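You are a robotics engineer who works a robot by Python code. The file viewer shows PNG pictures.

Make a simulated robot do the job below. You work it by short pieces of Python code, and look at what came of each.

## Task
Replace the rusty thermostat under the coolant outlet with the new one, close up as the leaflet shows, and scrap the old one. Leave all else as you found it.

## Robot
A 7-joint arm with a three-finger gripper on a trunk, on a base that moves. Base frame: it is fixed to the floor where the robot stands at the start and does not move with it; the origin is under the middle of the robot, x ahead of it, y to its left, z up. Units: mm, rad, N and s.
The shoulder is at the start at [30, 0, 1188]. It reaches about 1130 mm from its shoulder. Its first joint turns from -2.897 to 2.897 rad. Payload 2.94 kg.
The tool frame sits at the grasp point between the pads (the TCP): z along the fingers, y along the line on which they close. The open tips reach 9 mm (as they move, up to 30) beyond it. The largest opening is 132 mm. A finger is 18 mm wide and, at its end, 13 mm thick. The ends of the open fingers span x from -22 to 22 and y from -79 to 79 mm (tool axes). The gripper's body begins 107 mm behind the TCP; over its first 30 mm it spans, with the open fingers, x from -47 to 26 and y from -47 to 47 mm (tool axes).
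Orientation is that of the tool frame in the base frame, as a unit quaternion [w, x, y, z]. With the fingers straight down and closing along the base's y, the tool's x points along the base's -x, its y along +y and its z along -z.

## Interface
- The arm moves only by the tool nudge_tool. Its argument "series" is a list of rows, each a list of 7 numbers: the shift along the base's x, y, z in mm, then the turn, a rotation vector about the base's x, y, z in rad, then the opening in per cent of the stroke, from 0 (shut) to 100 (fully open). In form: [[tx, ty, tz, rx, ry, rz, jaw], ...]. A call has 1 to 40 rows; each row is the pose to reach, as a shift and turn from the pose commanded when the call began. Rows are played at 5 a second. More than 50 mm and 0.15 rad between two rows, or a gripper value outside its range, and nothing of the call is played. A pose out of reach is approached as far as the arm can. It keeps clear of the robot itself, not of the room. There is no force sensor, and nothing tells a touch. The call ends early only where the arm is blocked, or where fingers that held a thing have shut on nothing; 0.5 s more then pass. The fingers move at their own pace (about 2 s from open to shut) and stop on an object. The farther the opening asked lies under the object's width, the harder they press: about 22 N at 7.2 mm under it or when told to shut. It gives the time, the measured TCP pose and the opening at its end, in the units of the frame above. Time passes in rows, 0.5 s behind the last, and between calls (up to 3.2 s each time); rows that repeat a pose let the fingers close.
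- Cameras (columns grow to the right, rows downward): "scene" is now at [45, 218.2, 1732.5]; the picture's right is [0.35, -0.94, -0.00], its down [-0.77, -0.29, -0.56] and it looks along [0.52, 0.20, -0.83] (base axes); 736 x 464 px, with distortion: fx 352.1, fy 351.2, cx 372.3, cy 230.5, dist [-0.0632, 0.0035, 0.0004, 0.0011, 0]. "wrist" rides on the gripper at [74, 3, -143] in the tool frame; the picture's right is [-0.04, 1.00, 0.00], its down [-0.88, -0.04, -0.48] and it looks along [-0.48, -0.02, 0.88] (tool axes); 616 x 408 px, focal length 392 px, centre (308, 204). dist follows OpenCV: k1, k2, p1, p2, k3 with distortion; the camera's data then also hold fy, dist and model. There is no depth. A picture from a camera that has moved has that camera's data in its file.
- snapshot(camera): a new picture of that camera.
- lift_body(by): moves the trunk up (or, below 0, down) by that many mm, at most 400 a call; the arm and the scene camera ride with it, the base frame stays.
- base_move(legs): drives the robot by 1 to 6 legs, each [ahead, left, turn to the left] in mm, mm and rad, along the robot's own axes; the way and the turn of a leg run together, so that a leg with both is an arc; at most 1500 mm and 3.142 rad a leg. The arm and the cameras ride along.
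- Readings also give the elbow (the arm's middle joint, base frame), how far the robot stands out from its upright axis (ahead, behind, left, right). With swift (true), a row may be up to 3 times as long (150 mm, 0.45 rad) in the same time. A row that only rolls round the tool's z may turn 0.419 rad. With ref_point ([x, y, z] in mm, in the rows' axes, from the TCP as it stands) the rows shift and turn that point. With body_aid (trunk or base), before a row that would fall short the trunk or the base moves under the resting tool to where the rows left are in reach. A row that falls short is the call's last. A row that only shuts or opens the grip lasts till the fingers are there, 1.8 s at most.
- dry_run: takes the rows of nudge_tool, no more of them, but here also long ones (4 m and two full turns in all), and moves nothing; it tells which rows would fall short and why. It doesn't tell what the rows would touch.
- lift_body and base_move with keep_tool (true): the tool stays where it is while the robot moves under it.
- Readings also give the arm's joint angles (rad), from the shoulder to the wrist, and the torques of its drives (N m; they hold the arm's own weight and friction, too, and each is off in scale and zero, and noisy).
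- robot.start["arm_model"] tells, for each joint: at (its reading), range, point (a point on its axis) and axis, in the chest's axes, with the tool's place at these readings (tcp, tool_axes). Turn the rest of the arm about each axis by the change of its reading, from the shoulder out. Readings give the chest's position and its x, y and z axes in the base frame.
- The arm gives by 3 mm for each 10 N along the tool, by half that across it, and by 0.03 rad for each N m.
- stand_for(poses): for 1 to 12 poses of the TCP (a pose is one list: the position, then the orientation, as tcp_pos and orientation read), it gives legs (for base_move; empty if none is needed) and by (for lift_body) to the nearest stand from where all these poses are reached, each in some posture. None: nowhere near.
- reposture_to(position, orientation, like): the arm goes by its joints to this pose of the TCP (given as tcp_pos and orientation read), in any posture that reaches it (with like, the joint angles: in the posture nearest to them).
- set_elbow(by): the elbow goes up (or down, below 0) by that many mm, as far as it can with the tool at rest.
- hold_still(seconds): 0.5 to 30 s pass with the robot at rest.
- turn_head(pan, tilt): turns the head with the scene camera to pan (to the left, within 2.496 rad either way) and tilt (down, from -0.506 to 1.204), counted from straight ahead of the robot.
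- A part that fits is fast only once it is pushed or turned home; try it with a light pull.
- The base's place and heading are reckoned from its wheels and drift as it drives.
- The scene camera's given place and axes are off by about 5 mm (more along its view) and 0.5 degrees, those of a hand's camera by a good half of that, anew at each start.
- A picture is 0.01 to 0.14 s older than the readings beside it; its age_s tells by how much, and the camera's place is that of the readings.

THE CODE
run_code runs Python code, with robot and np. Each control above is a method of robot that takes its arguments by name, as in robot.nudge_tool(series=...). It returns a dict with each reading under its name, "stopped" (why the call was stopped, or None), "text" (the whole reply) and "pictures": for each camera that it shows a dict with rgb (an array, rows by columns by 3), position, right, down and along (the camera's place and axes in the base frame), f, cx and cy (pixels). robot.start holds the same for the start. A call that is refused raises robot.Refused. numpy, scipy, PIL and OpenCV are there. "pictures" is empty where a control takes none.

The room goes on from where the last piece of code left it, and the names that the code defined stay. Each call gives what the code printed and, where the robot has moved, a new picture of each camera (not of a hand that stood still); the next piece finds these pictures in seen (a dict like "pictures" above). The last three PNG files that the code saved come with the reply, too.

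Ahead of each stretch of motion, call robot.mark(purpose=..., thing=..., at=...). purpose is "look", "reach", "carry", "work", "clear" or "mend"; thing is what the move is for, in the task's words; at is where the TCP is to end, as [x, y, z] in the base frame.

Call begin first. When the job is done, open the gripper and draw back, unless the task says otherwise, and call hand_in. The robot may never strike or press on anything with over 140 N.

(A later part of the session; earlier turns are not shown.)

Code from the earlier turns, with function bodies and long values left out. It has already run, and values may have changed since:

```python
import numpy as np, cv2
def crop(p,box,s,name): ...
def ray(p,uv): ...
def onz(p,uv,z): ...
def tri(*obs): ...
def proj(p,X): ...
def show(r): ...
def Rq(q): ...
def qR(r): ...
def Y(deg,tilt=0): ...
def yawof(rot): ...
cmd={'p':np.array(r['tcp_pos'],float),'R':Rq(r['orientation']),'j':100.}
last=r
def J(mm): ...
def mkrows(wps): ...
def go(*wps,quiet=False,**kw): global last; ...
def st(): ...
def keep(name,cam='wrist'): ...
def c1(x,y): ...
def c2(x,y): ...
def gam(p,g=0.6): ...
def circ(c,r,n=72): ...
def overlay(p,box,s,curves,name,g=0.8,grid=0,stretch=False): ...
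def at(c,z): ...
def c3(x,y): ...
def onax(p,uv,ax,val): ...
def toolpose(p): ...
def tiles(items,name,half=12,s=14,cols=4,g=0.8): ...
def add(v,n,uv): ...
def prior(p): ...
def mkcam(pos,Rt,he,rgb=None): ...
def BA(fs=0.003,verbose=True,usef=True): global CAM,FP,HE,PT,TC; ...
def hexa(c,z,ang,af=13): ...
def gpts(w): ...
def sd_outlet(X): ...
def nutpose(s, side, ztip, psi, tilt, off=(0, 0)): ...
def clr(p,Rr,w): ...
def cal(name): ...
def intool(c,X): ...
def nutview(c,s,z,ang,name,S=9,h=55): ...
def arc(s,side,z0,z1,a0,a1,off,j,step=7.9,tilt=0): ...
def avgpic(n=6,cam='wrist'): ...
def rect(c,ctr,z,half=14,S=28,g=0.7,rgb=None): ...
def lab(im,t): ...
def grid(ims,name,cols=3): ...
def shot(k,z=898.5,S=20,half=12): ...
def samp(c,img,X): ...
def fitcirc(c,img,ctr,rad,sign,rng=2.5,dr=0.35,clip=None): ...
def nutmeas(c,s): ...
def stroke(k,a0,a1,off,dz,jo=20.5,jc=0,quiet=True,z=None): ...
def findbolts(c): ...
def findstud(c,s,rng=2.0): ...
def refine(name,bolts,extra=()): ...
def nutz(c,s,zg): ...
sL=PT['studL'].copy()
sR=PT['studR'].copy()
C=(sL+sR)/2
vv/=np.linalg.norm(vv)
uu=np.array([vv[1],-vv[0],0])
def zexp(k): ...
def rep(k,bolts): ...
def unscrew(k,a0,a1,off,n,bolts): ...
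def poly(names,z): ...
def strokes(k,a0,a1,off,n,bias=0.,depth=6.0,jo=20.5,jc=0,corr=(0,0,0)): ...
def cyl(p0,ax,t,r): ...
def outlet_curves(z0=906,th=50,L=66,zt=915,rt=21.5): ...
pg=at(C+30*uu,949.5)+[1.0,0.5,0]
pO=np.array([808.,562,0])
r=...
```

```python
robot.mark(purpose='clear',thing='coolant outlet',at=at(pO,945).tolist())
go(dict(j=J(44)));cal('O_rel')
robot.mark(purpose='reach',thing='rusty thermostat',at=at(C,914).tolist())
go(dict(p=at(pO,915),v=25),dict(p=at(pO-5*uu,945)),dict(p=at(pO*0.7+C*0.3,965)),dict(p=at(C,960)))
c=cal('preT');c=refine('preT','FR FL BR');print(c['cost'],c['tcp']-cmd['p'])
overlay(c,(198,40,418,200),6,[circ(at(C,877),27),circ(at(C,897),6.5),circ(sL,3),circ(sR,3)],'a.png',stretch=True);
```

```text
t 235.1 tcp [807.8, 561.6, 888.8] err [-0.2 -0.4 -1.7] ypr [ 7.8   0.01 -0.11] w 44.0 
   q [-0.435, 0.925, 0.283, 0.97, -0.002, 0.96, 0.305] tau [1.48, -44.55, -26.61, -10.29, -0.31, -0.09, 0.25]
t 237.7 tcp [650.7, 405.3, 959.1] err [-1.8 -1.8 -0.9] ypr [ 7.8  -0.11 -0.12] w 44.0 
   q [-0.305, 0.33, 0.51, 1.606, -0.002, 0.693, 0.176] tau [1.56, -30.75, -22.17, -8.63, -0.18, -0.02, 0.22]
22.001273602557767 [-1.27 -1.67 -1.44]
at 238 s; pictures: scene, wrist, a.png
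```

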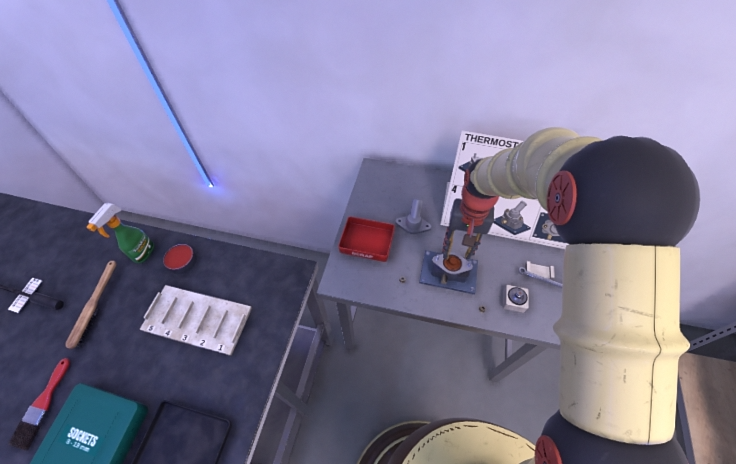

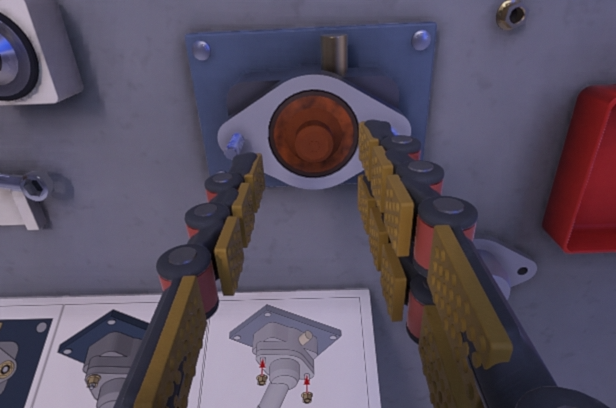

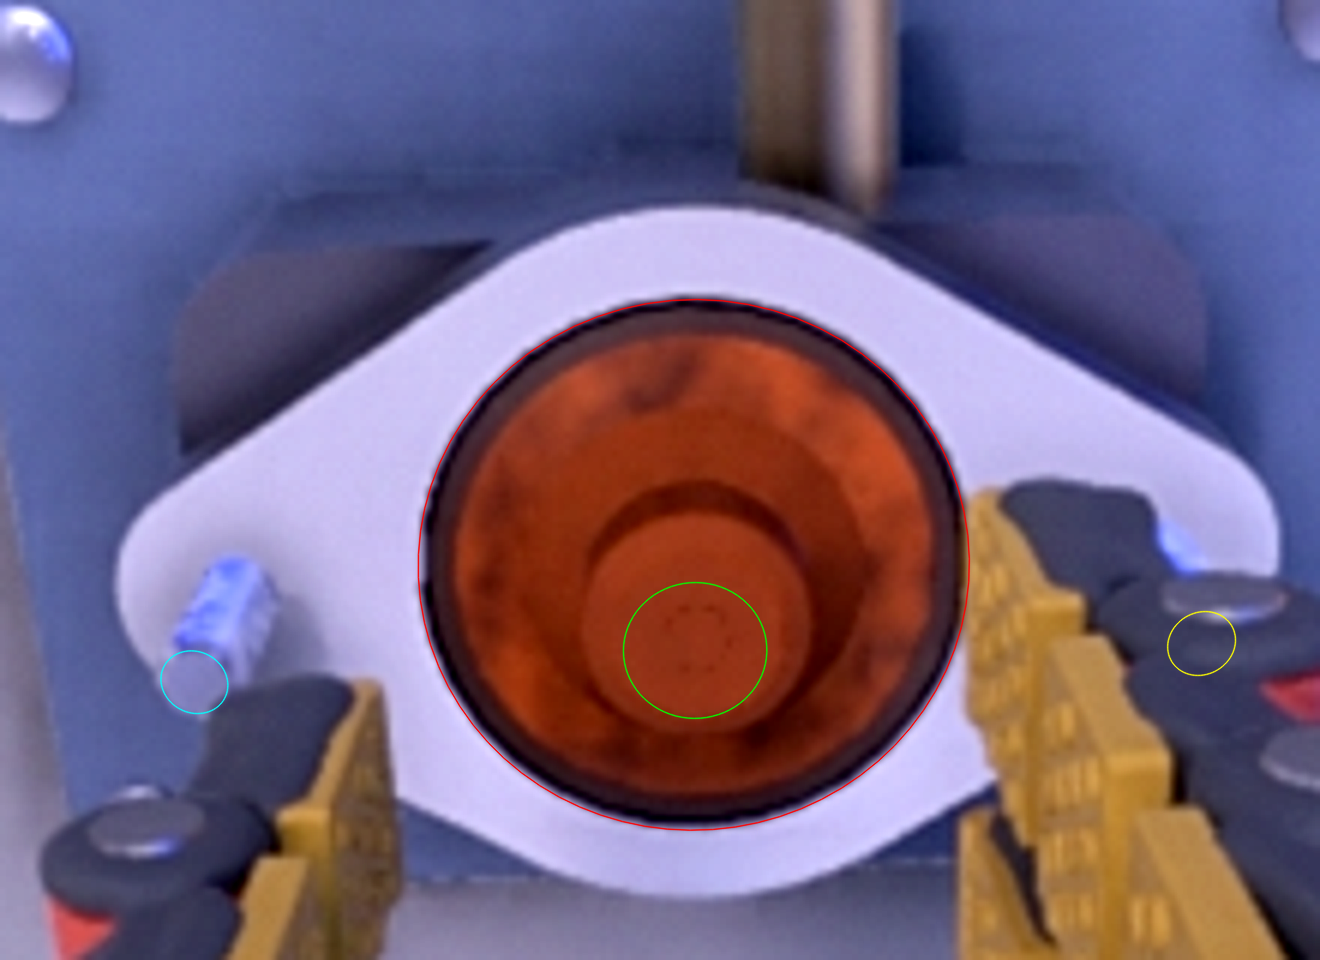

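```python
c=refine('preT','FR FL');print(c['cost'],c['tcp']-cmd['p'])
pT=at(C,914.3)+[0.8,1.0,0]
go(dict(p=pT+[0,0,14],j=J(32),v=18),dict(p=pT,v=8))
cal('T_open');go(dict(j=J(10)));c=cal('T_grip');c=refine('T_grip','FR FL');print(c['cost'],intool(c,at(C,877)))
robot.mark(purpose='carry',thing='rusty thermostat',at=[660,660,880])
go(dict(p=pT+[0,0,6],v=3));cal('T_up')
grid([overlay(CAM[n],(218,90,398,240),4,[],None,stretch=True) for n in ['T_open','T_grip','T_up']],'a.png',2)
print(tri((CAM['preT'],(583,89)),(CAM['preO'],(560,37)),(CAM['w2'],(571,93))),tri((CAM['preT'],(566,249)),(CAM['preO'],(547,194))),onz(CAM['preT'],(544,226),818),onz(CAM['preO'],(528,177),818))
```

```text
2.46313174852885 [-1.47 -1.93 -1.65]
t 239.6 tcp [653.2, 406.1, 914.6] err [-0.1 -2.   0.3] ypr [ 7.91  0.02 -0.23] w 32.0 
   q [-0.305, 0.393, 0.541, 1.583, -0.003, 0.623, 0.178] tau [1.29, -31.89, -21.41, -7.77, -0.13, -0.12, 0.17]
t 240.6 tcp [653.6, 406.3, 914.4] err [ 0.3 -1.8  0.1] ypr [ 7.8   0.02 -0.23] w 21.0 
   q [-0.305, 0.394, 0.541, 1.58, -0.003, 0.625, 0.18] tau [2.0, -32.09, -21.83, -7.69, -0.29, -0.11, 0.2]
1.0607777755051009 [ 0.43  1.2  36.2 ]
t 241.3 tcp [653.5, 405.9, 920.7] err [ 0.2 -2.2  0.4] ypr [ 7.91  0.13 -0.22] w 21.0 
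   q [-0.305, 0.384, 0.538, 1.585, -0.003, 0.635, 0.18] tau [1.57, -31.73, -22.34, -8.1, -0.13, -0.03, 0.17]
(array([617.99, 583.03, 833.41]), [0.39, 0.67, 0.29]) (array([732.31, 608.69, 850.95]), [0.58, 0.58]) [731.78 609.68 818.  ] [732.35 608.71 818.  ]
at 241 s; pictures: scene, wrist, a.png
```

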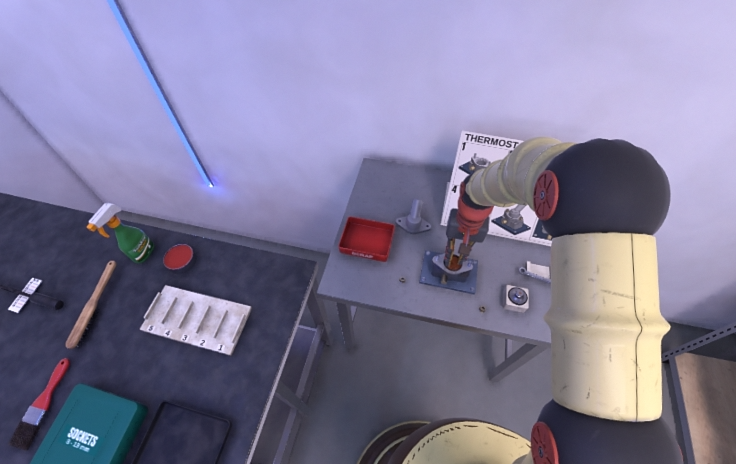

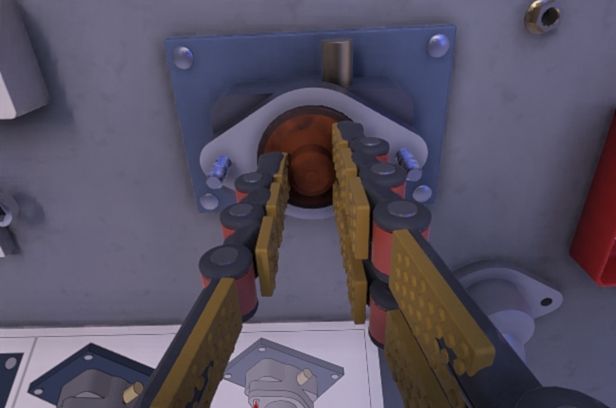

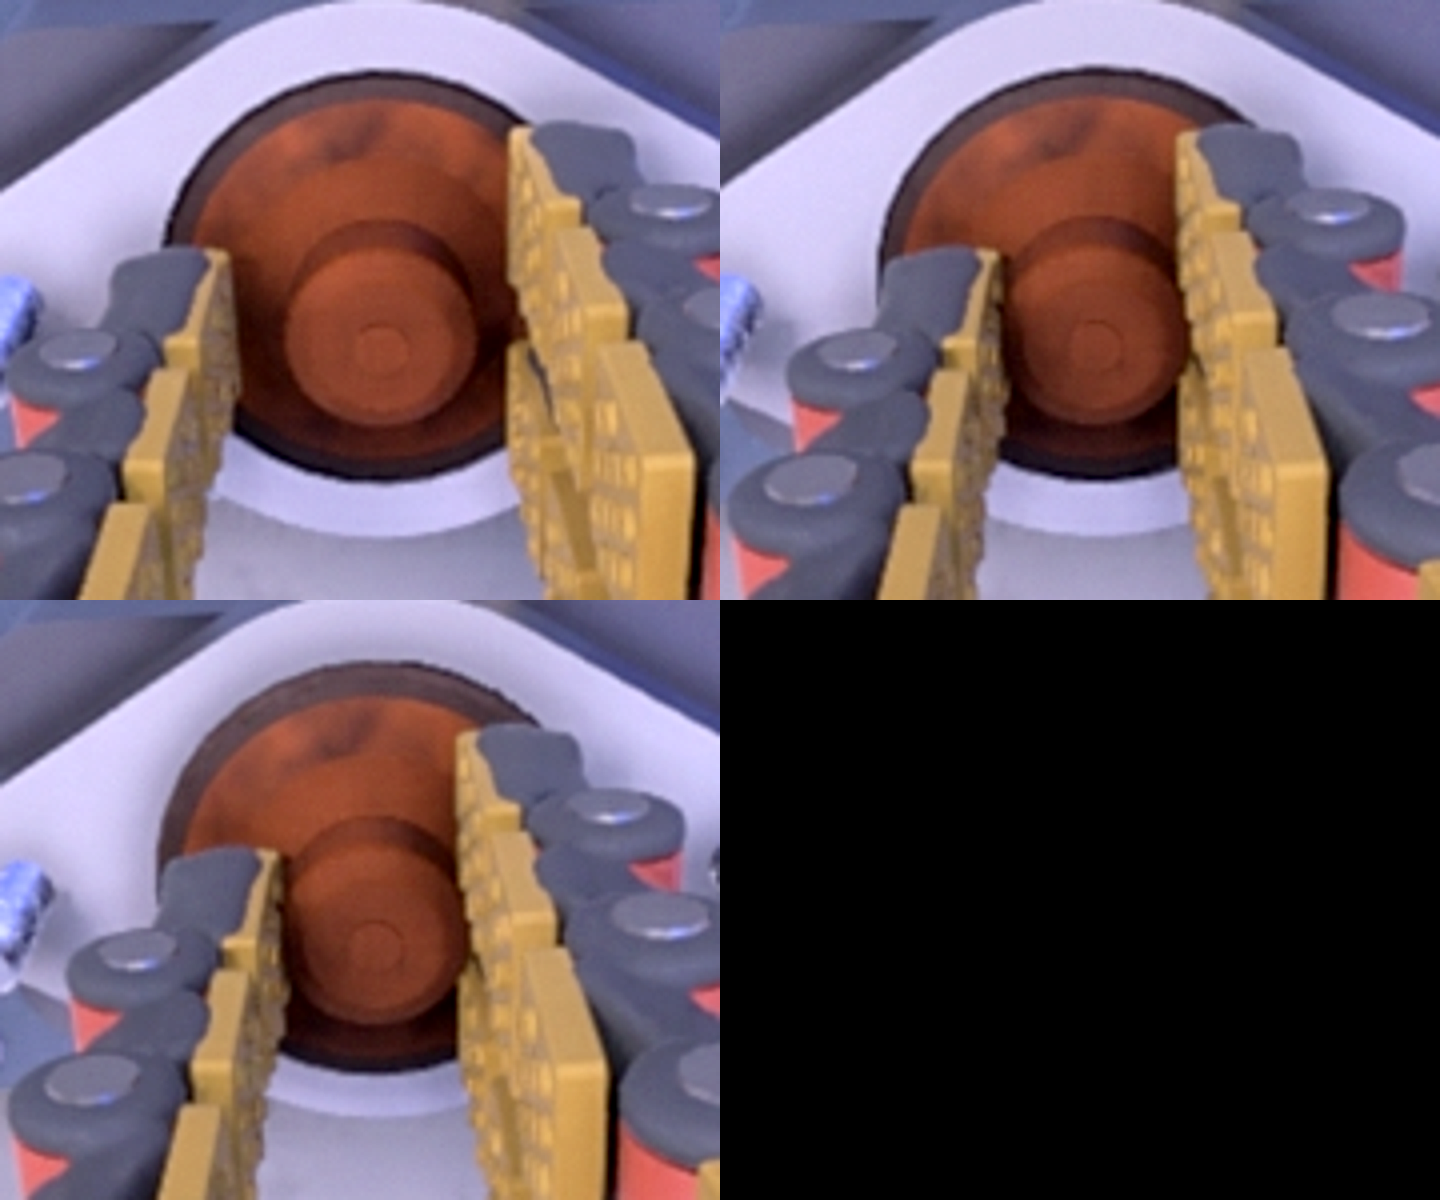

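```python
pS=np.array([668.,668,0])
go(dict(p=pT+[0,0,36],v=12),dict(p=pT+[0,0,66],v=30),dict(p=at(pT*0.6+pS*0.4,985)),dict(p=at(pT*0.12+pS*0.88,965)),dict(p=at(pS,925)),dict(p=at(pS,900),v=14))
c=cal('preS');s=keep('sS','scene');crop(s,(325,170,485,300),7,'a.png')
```

```text
t 244.8 tcp [666.6, 665.4, 899.4] err [-1.4 -2.6 -0.6] ypr [ 7.91  0.01 -0.11] w 21.0 
   q [-0.656, 0.716, 0.401, 1.192, 0.0, 0.827, 0.525] tau [1.4, -41.32, -24.97, -9.37, -0.18, -0.1, 0.22]
at 245 s; pictures: scene, wrist, a.png
```

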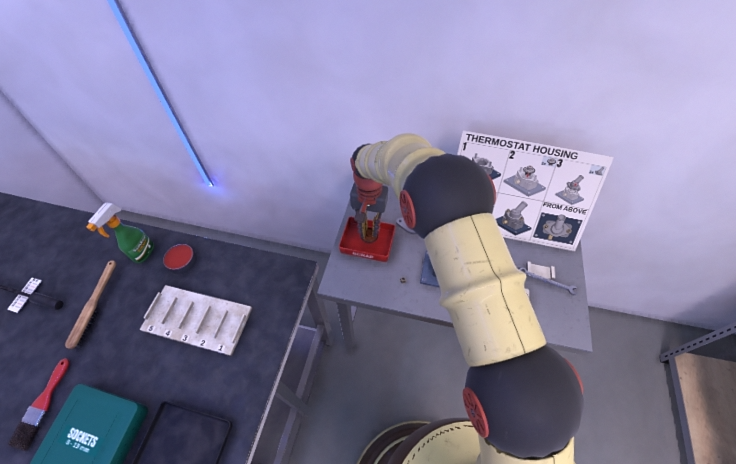

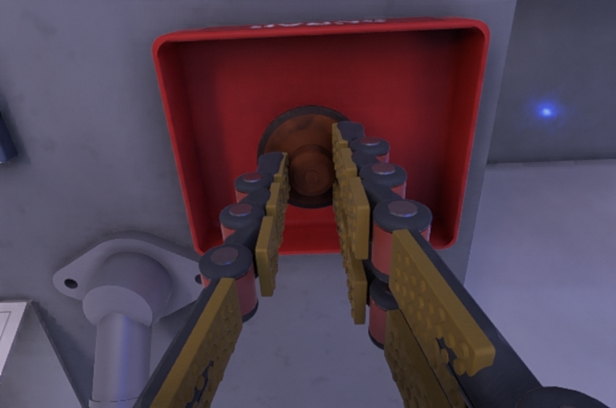

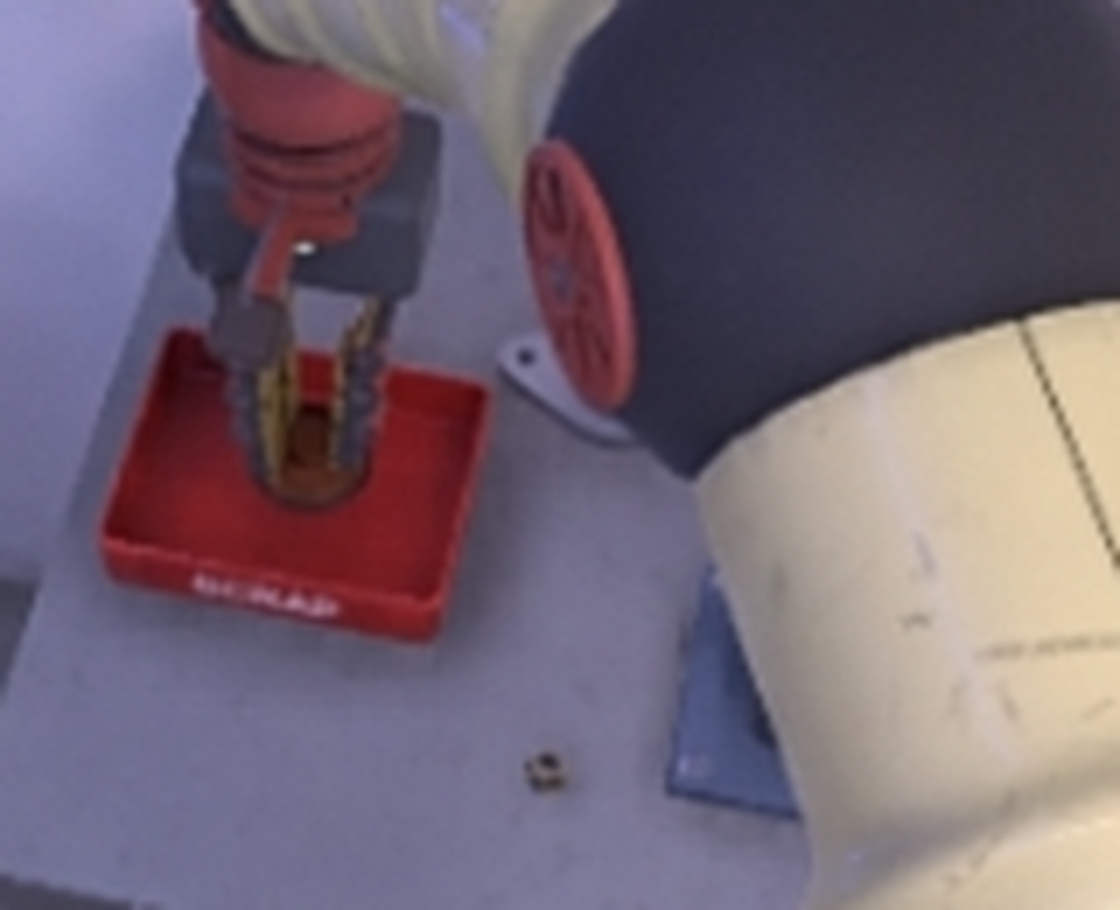

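```python
r=go(dict(p=at(pS,884),v=6))
for z in (880,876,872,868):
    if r['joint torques'][1]>-39.3: break
    r=go(dict(p=at(pS,z),v=2))
cal('S_down');
```

```text
t 245.6 tcp [667.4, 666.0, 889.7] err [-0.6 -2.   5.7] ypr [ 7.68 -0.1  -0.24] w 21.0 
   q [-0.658, 0.735, 0.403, 1.18, -0.005, 0.819, 0.531] tau [1.19, -33.21, -20.74, -7.29, 0.29, -0.67, 0.03]
at 246 s; pictures: scene, wrist
```

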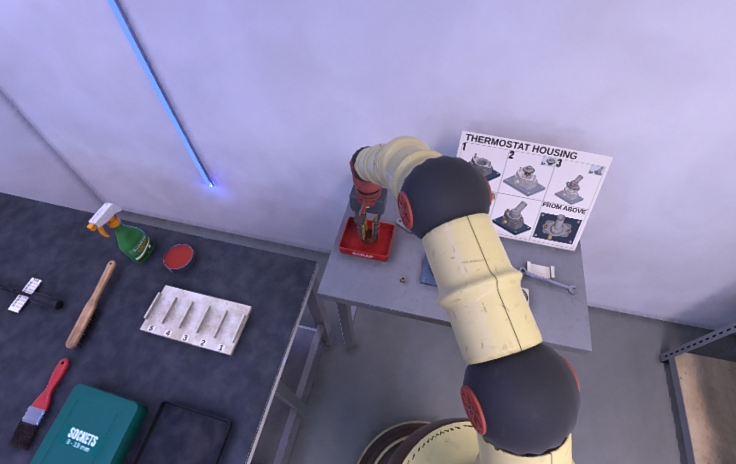

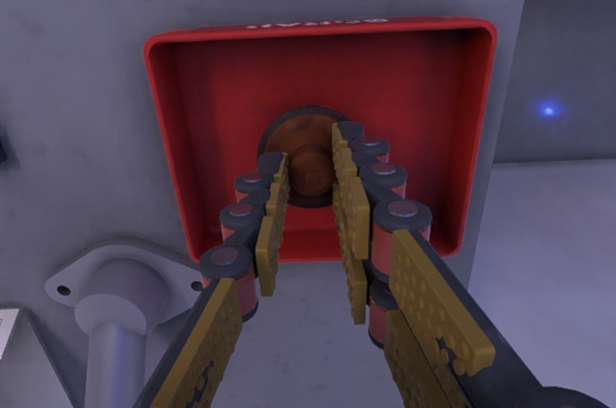

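```python
robot.mark(purpose='clear',thing='rusty thermostat',at=at(pS,930).tolist())
go(dict(p=at(pS,889.5)),dict(j=J(36)),dict(p=at(pS,925),v=20));cal('S_rel')
pN=PT['th'].copy()
robot.mark(purpose='reach',thing='new thermostat',at=at(pN,892).tolist())
go(dict(p=[664,610,960]),dict(p=[648,400,965],v=45));c=cal('seat');c=refine('seat','FR FL');print(c['cost'],c['tcp']-cmd['p'])
go(dict(p=[634,260,955],v=45),dict(p=at(pN,925),v=30));cn_=cal('preN')
overlay(c,(198,40,418,200),6,[circ(at(C,877),27),circ(sL,3),circ(sR,3)],'a.png',stretch=True)
overlay(cn_,(218,60,398,220),6,[circ(at(pN,854.6),26),circ(pN,2.7)],'b.png',stretch=True)
crop(CAM['S_rel'],(108,0,508,300),2,'c.png')
```

```text
t 247.3 tcp [668.5, 666.5, 924.4] err [ 0.5 -1.5 -0.6] ypr [ 7.8   0.02 -0.23] w 36.5 
   q [-0.658, 0.689, 0.386, 1.194, -0.003, 0.867, 0.529] tau [1.27, -40.49, -25.64, -9.9, -0.29, -0.01, 0.27]
t 249.3 tcp [650.7, 398.6, 964.2] err [ 2.7 -1.4 -0.8] ypr [ 7.8   0.02 -0.23] w 36.5 
   q [-0.293, 0.305, 0.524, 1.602, -0.003, 0.705, 0.164] tau [1.96, -31.14, -22.81, -8.48, -0.19, 0.02, 0.13]
1.455176529133687 [ 2.27 -1.59 -0.74]
t 251.7 tcp [630.4, 210.2, 923.4] err [ 1.84 -1.28 -1.6 ] ypr [7.8 0.  0. ] w 36.5 
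   q [0.045, 0.271, 0.6, 1.696, 0.0, 0.571, -0.176] tau [1.74, -28.86, -20.97, -7.44, -0.27, -0.04, 0.2]
at 252 s; pictures: scene, wrist, a.png, b.png, c.png
```

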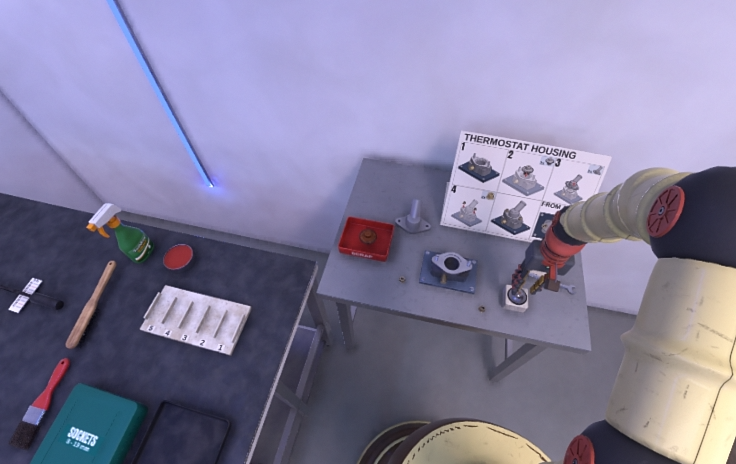

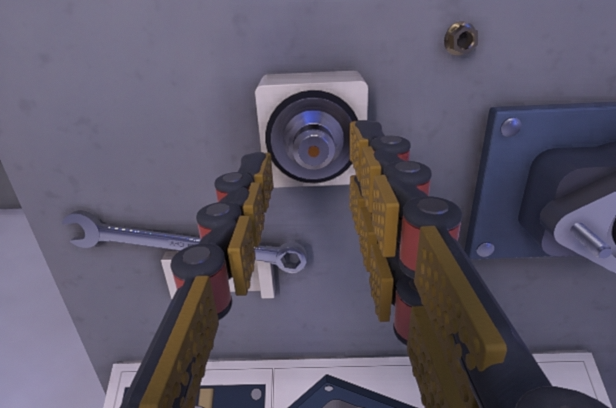

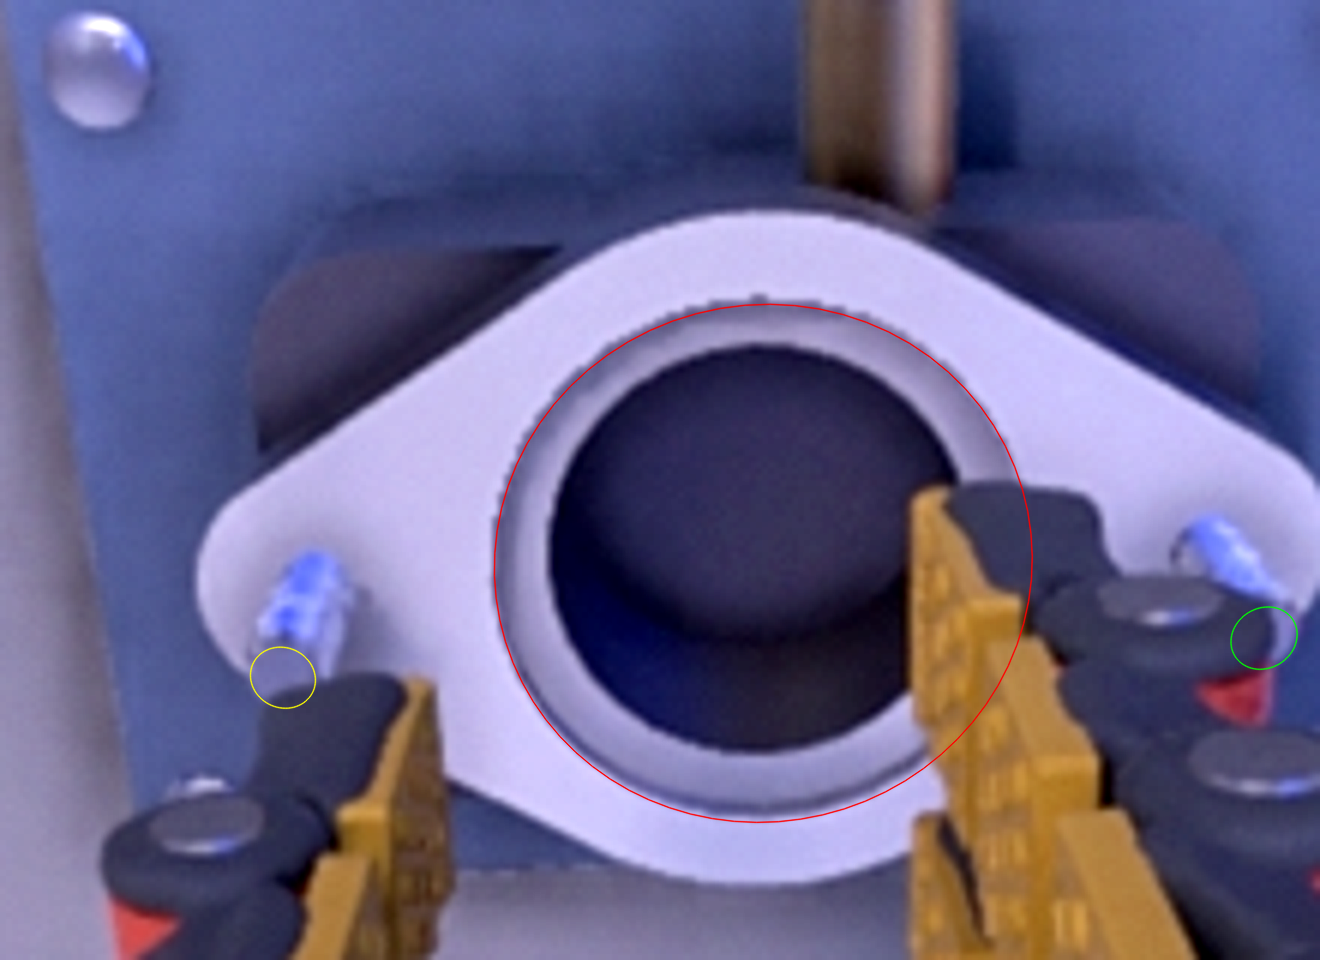

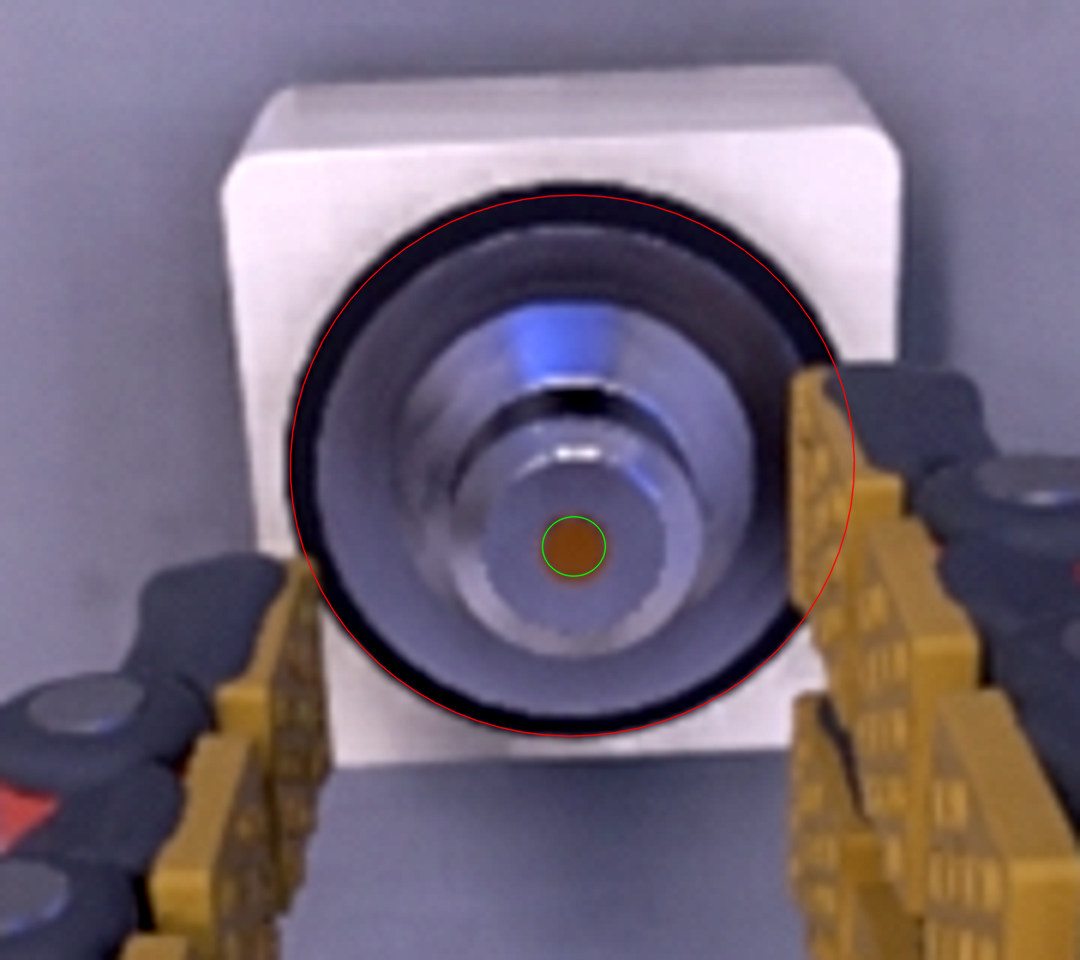

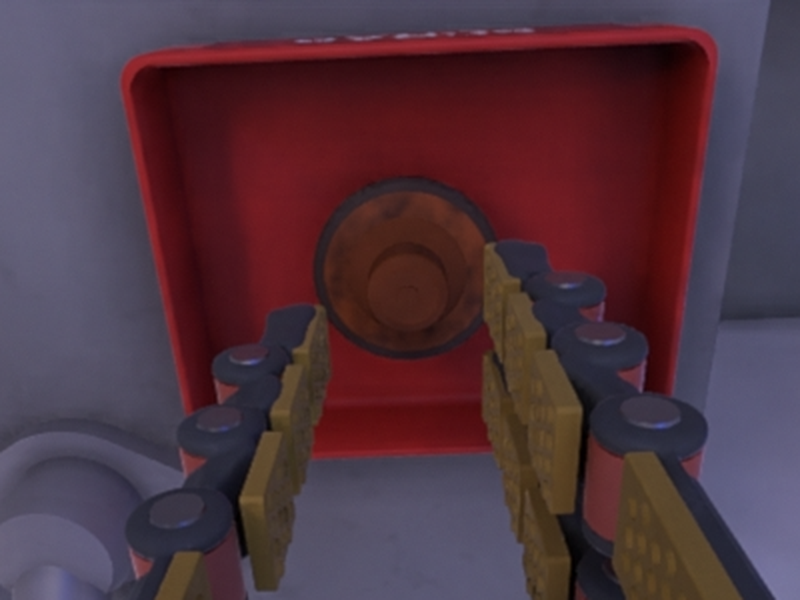

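```python
pn=at(pN,892.2)+[-0.5,1.3,0]
go(dict(p=pn+[0,0,12],v=20,j=J(32)),dict(p=pn,v=7))
cal('N_open');go(dict(j=J(10)));c=cal('N_grip');print(intool(c,pN))
robot.mark(purpose='carry',thing='new thermostat',at=at(C,914).tolist())
r=go(dict(p=pn+[0,0,8],v=4),dict(p=pn+[0,0,42],v=12));cal('N_up')
grid([overlay(CAM[n],(218,90,398,240),4,[],None,stretch=True) for n in ['N_open','N_grip','N_up','T_up']],'a.png',2)
```

```text
t 252.9 tcp [627.9, 211.3, 891.1] err [-0.16 -1.48 -1.1 ] ypr [ 7.8   0.12 -0.11] w 32.4 
   q [0.045, 0.312, 0.628, 1.684, -0.002, 0.517, -0.175] tau [2.11, -30.2, -20.56, -6.6, -0.1, -0.15, 0.1]
t 254.1 tcp [627.2, 211.0, 892.6] err [-0.86 -1.78  0.4 ] ypr [ 7.8  -0.11 -0.12] w 21.5 
   q [0.045, 0.309, 0.628, 1.686, 0.0, 0.513, -0.175] tau [1.86, -30.42, -20.8, -6.71, -0.24, -0.1, 0.19]
[-1.45 -0.02 20.62]
t 255.6 tcp [627.4, 212.1, 932.5] err [-0.66 -0.68 -1.7 ] ypr [ 7.8  -0.11 -0.12] w 21.5 
   q [0.044, 0.248, 0.595, 1.709, 0.0, 0.586, -0.175] tau [1.67, -28.76, -21.35, -7.74, -0.21, 0.07, 0.21]
at 256 s; pictures: scene, wrist, a.png
```

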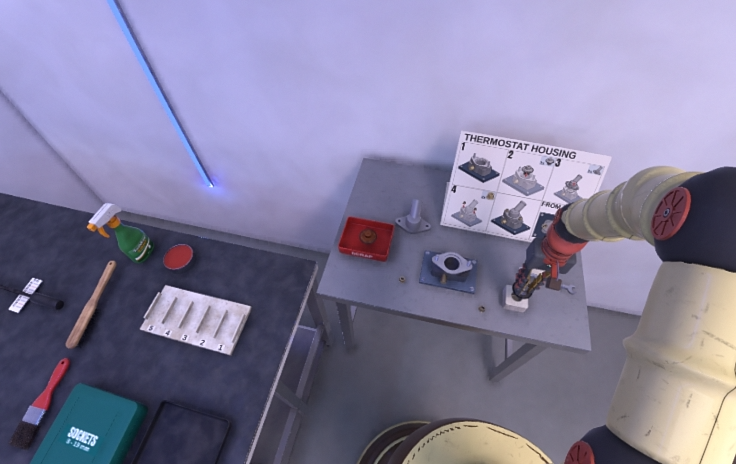

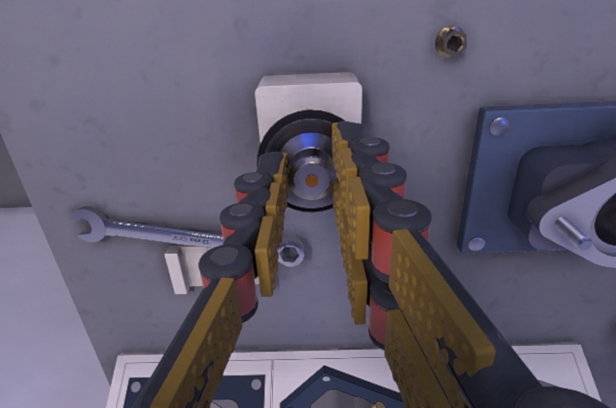

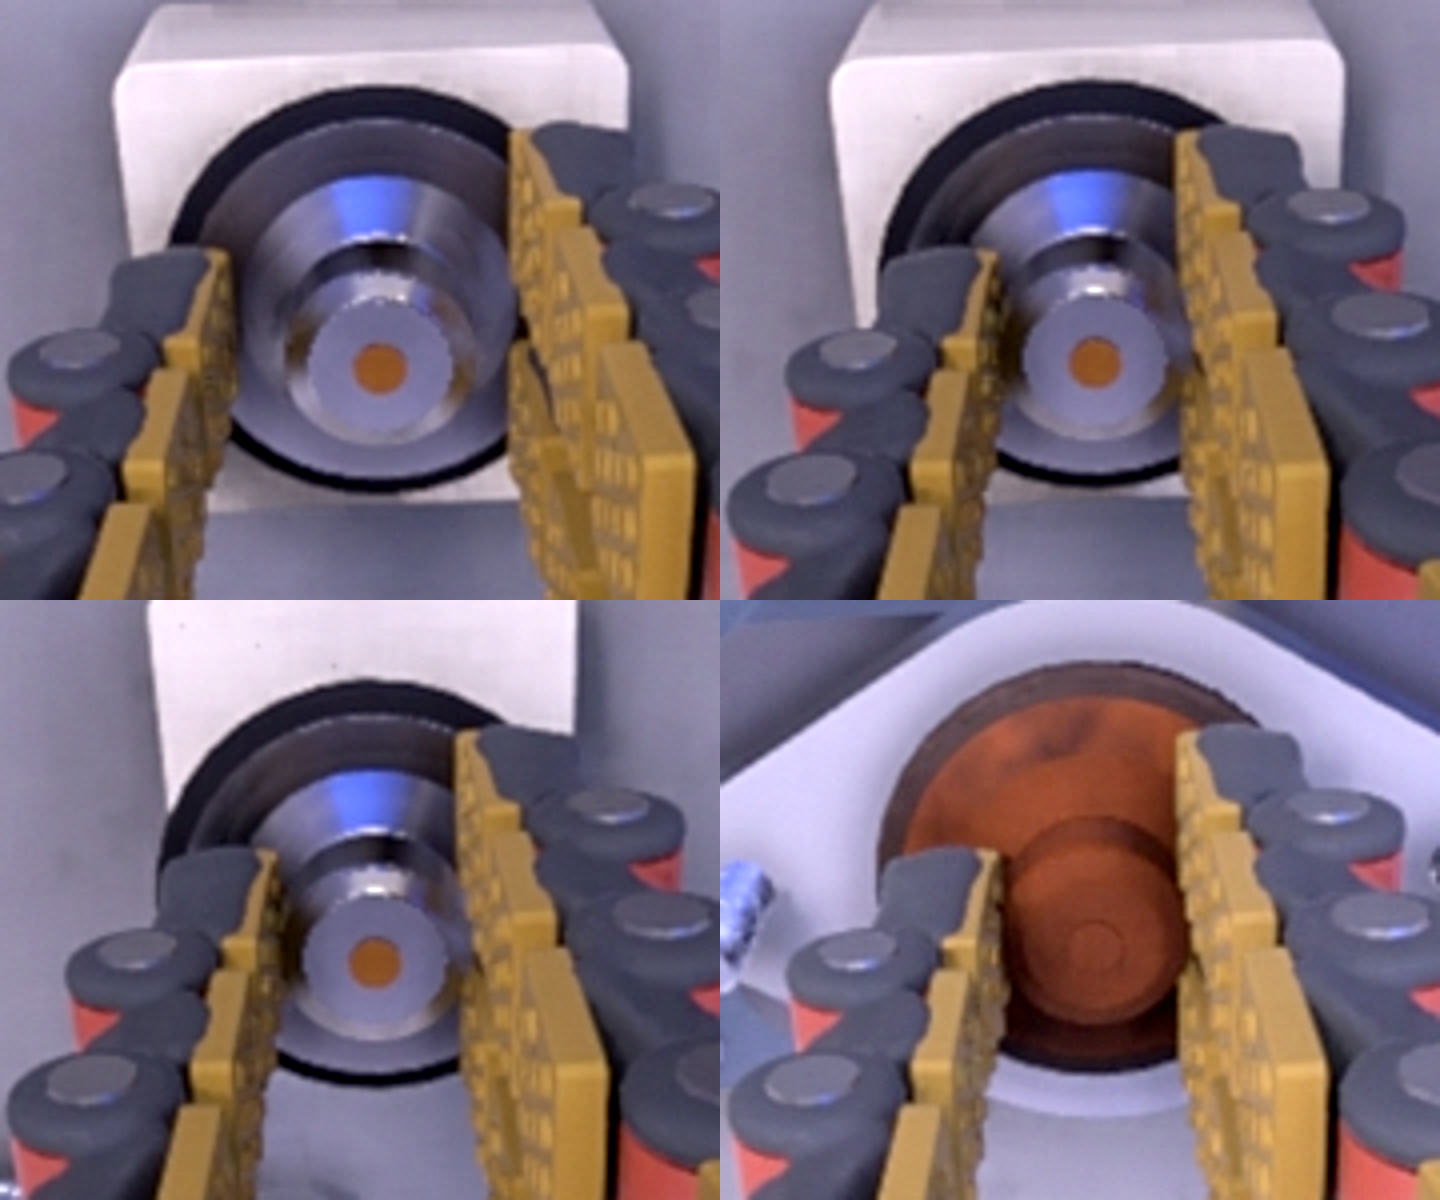

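```python
tgt=CAM['T_grip']['tcp']-1.9*uu+0.45*vv;print(tgt)
pp=tgt+[-0.3,1.5,0]
go(dict(p=[633,250,972]),dict(p=[645,340,984]),dict(p=at(pp,982)-12*vv,v=30),dict(p=at(pp,968),v=20),dict(p=at(pp,921),v=16))
c=cal('N_pre');c=refine('N_pre','FR FL BL');print(c['cost'],c['tcp']-tgt)
c2_=refine('T_up','FR FL BL');print(c2_['cost'],c2_['tcp'],(c['tcp']-c2_['tcp'])@uu,(c['tcp']-c2_['tcp'])@vv)
b1,b2=findbolts(c),findbolts(c2_);print({k:b1[k][0]-b2[k][0] for k in b1})
grid([overlay(CAM[n],(188,70,438,240),3,[circ(at(C,877),27),circ(sL,3),circ(sR,3)],None,stretch=True) for n in ['N_pre','T_up']],'a.png',2)
```

```text
[651.25 406.33 913.21]
t 258.2 tcp [651.0, 405.9, 922.0] err [ 0.05 -1.93  1.  ] ypr [ 7.8  -0.11 -0.12] w 21.5 
   q [-0.305, 0.361, 0.564, 1.576, -0.002, 0.632, 0.176] tau [2.31, -33.23, -22.29, -8.21, -0.16, -0.16, 0.16]
3.9988654332702156 [-0.86 -0.42  7.74]
5.990538236623002 [652.34 405.86 919.71] -1.9357557878674096 0.31045915223280296
{'boltFR': array([0.09, 2.86]), 'boltFL': array([-1.83,  3.1 ]), 'boltBR': array([0.17, 1.22]), 'boltBL': array([-1.51,  1.14])}
at 258 s; pictures: scene, wrist, a.png
```

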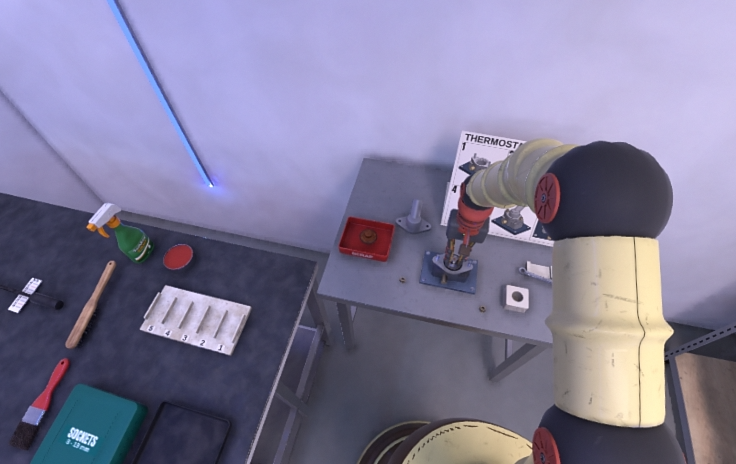

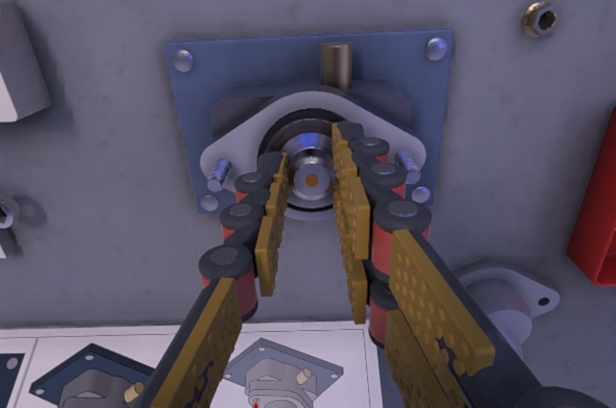

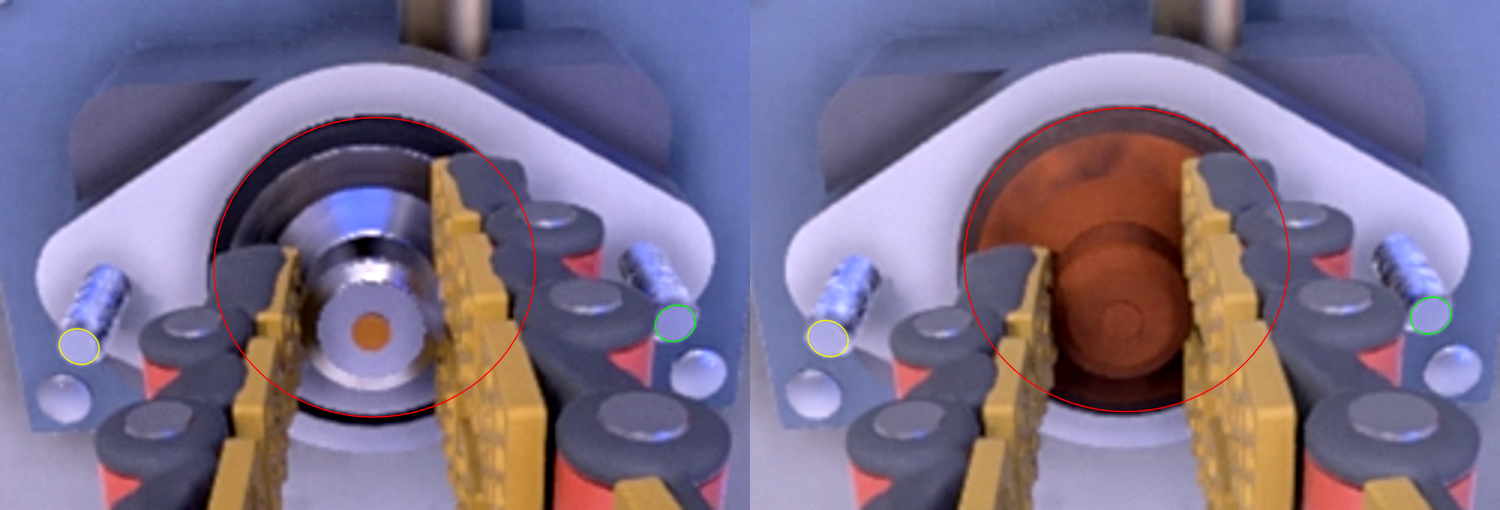

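```python
pp=pp+0.6*vv+0.3*uu
robot.mark(purpose='work',thing='new thermostat',at=at(pp,912).tolist())
go(dict(p=at(pp,919)),dict(p=at(pp,911.5),v=2.5))
c=cal('N_in');c=refine('N_in','FR FL BL');print(c['cost'],c['tcp'],CAM['T_grip']['tcp'])
grid([overlay(CAM[n],(188,70,438,240),3,[],None,stretch=True) for n in ['N_in','T_grip']],'a.png',2)
```

```text
t 259.2 tcp [650.1, 406.5, 913.7] err [-1.06 -1.96  2.2 ] ypr [ 7.8  -0.11 -0.12] w 21.5 
   q [-0.307, 0.379, 0.567, 1.567, -0.002, 0.623, 0.178] tau [1.11, -28.27, -19.78, -6.89, -0.15, -0.35, 0.11]
3.8378145883148553 [651.32 406.63 913.61] [653.19 406.14 913.21]
at 259 s; pictures: scene, wrist, a.png
```

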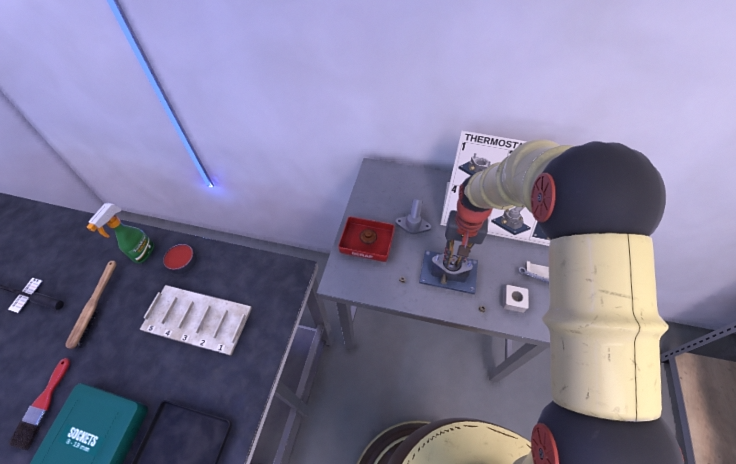

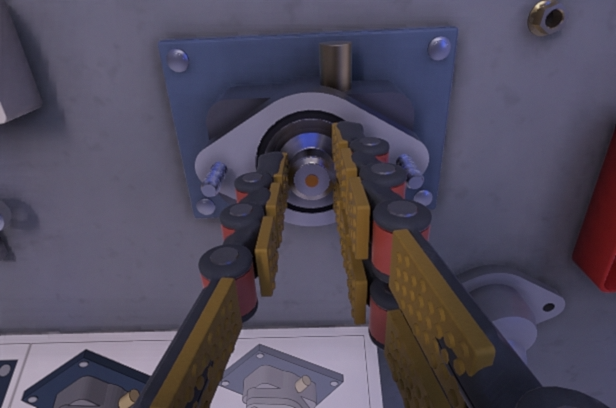

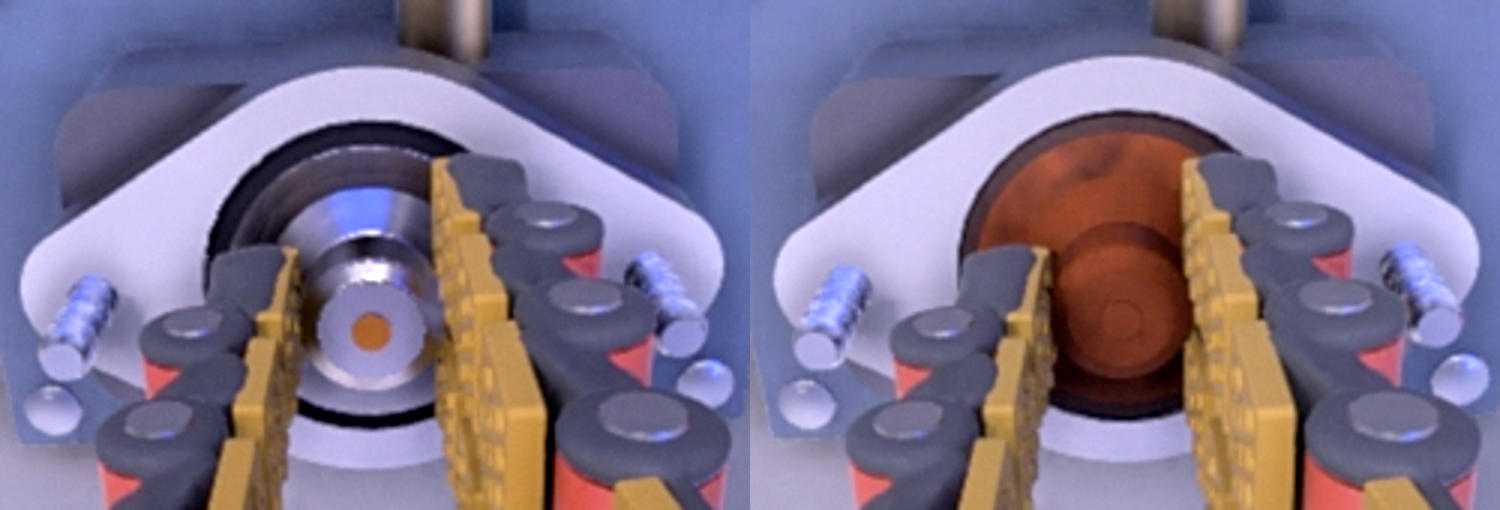

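```python
robot.mark(purpose='clear',thing='new thermostat',at=at(C,958).tolist())
go(dict(p=at(pp,913.5)),dict(j=J(34)),dict(p=at(pp,930),v=18),dict(p=at(C,958),j=J(46)))
c=cal('N_done');c=refine('N_done','FR FL');print(c['cost'],c['tcp'],CAM['preT']['tcp'])
grid([rect(CAM[n],C,877,half=38,S=10) for n in ['N_done','preT']],'a.png',2)
```

```text
t 261.5 tcp [651.0, 406.8, 958.1] err [-1.5 -0.3  0.1] ypr [ 7.8   0.12 -0.11] w 45.7 
   q [-0.307, 0.318, 0.536, 1.587, -0.003, 0.698, 0.18] tau [1.93, -31.29, -22.07, -8.63, -0.22, -0.07, 0.2]
2.310857707112876 [650.78 406.26 957.23] [651.03 405.17 958.35]
at 262 s; pictures: scene, wrist, a.png
```

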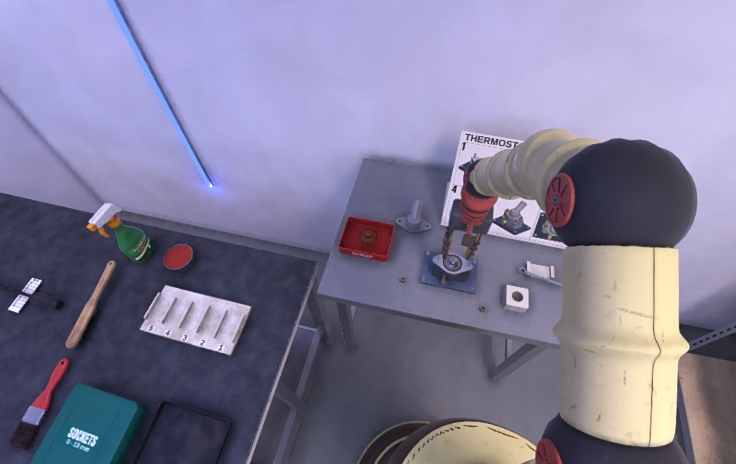

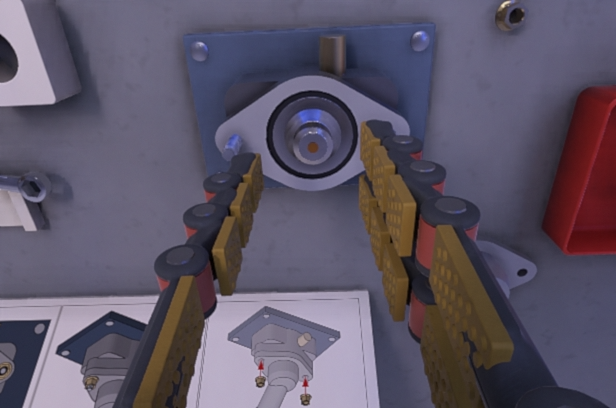

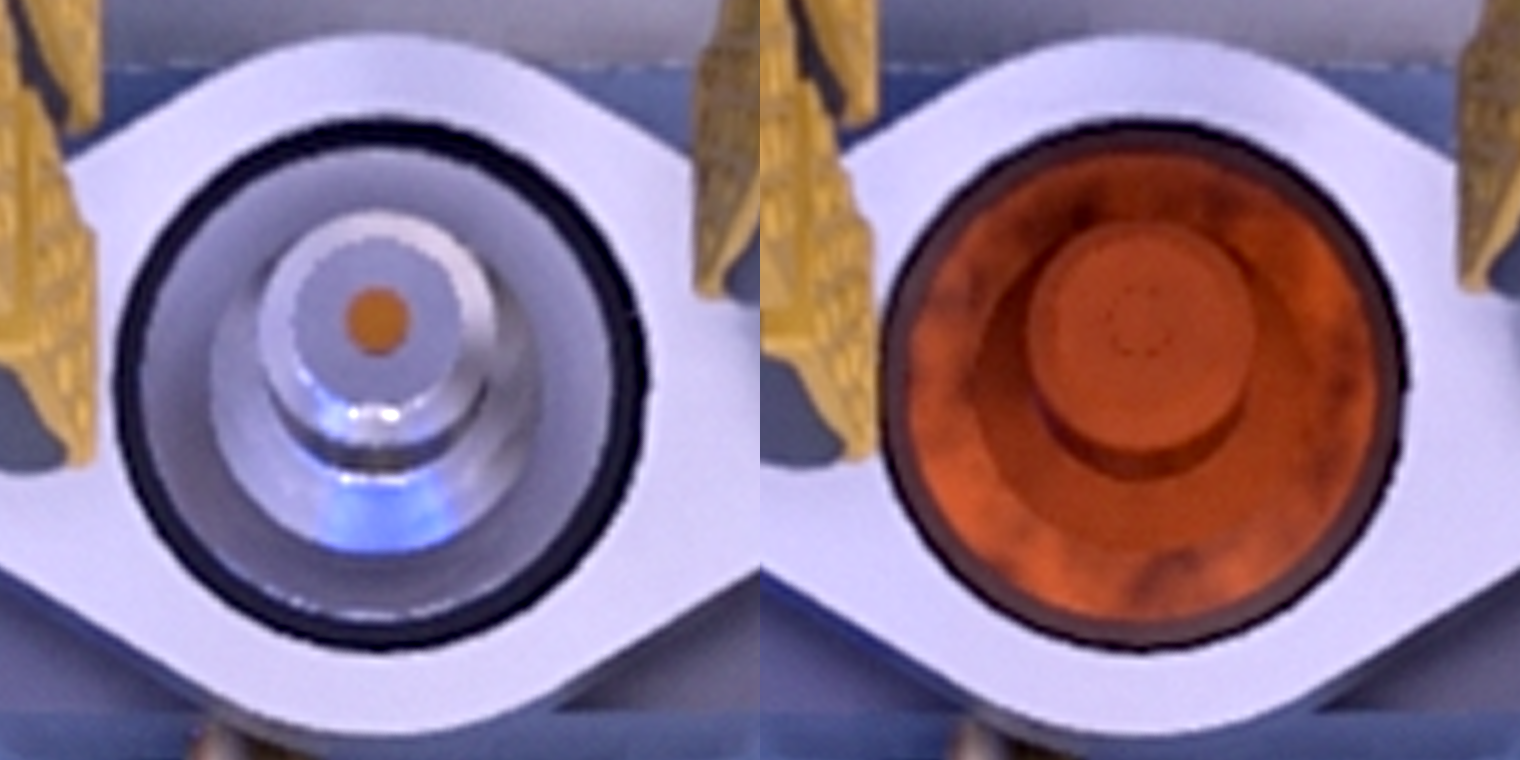

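```python
robot.mark(purpose='reach',thing='coolant outlet',at=at(pO,892).tolist())
go(dict(p=at(pO*0.7+C*0.3,962)),dict(p=at(pO-5*uu,945)),dict(p=at(pO,915),v=25),dict(p=at(pO,892.5),v=9))
cal('O2_open');go(dict(j=J(20)));cal('O2_grip')
grid([overlay(CAM[n],(178,0,438,250),3,[],None,stretch=True) for n in ['O2_open','O2_grip','O_down','O_rel']],'a.png',2)
```

```text
t 264.5 tcp [807.7, 563.0, 892.4] err [-0.3  1.  -0.1] ypr [ 7.8   0.12 -0.11] w 45.7 
   q [-0.436, 0.909, 0.314, 0.946, -0.002, 0.969, 0.307] tau [2.0, -44.06, -26.62, -10.45, -0.2, -0.05, 0.16]
t 265.5 tcp [807.4, 561.7, 893.8] err [-0.6 -0.3  1.3] ypr [ 7.8   0.24 -0.21] w 20.3 
   q [-0.436, 0.908, 0.312, 0.946, -0.003, 0.97, 0.307] tau [1.41, -44.44, -26.32, -10.11, -0.24, -0.1, 0.18]
at 266 s; pictures: scene, wrist, a.png
```

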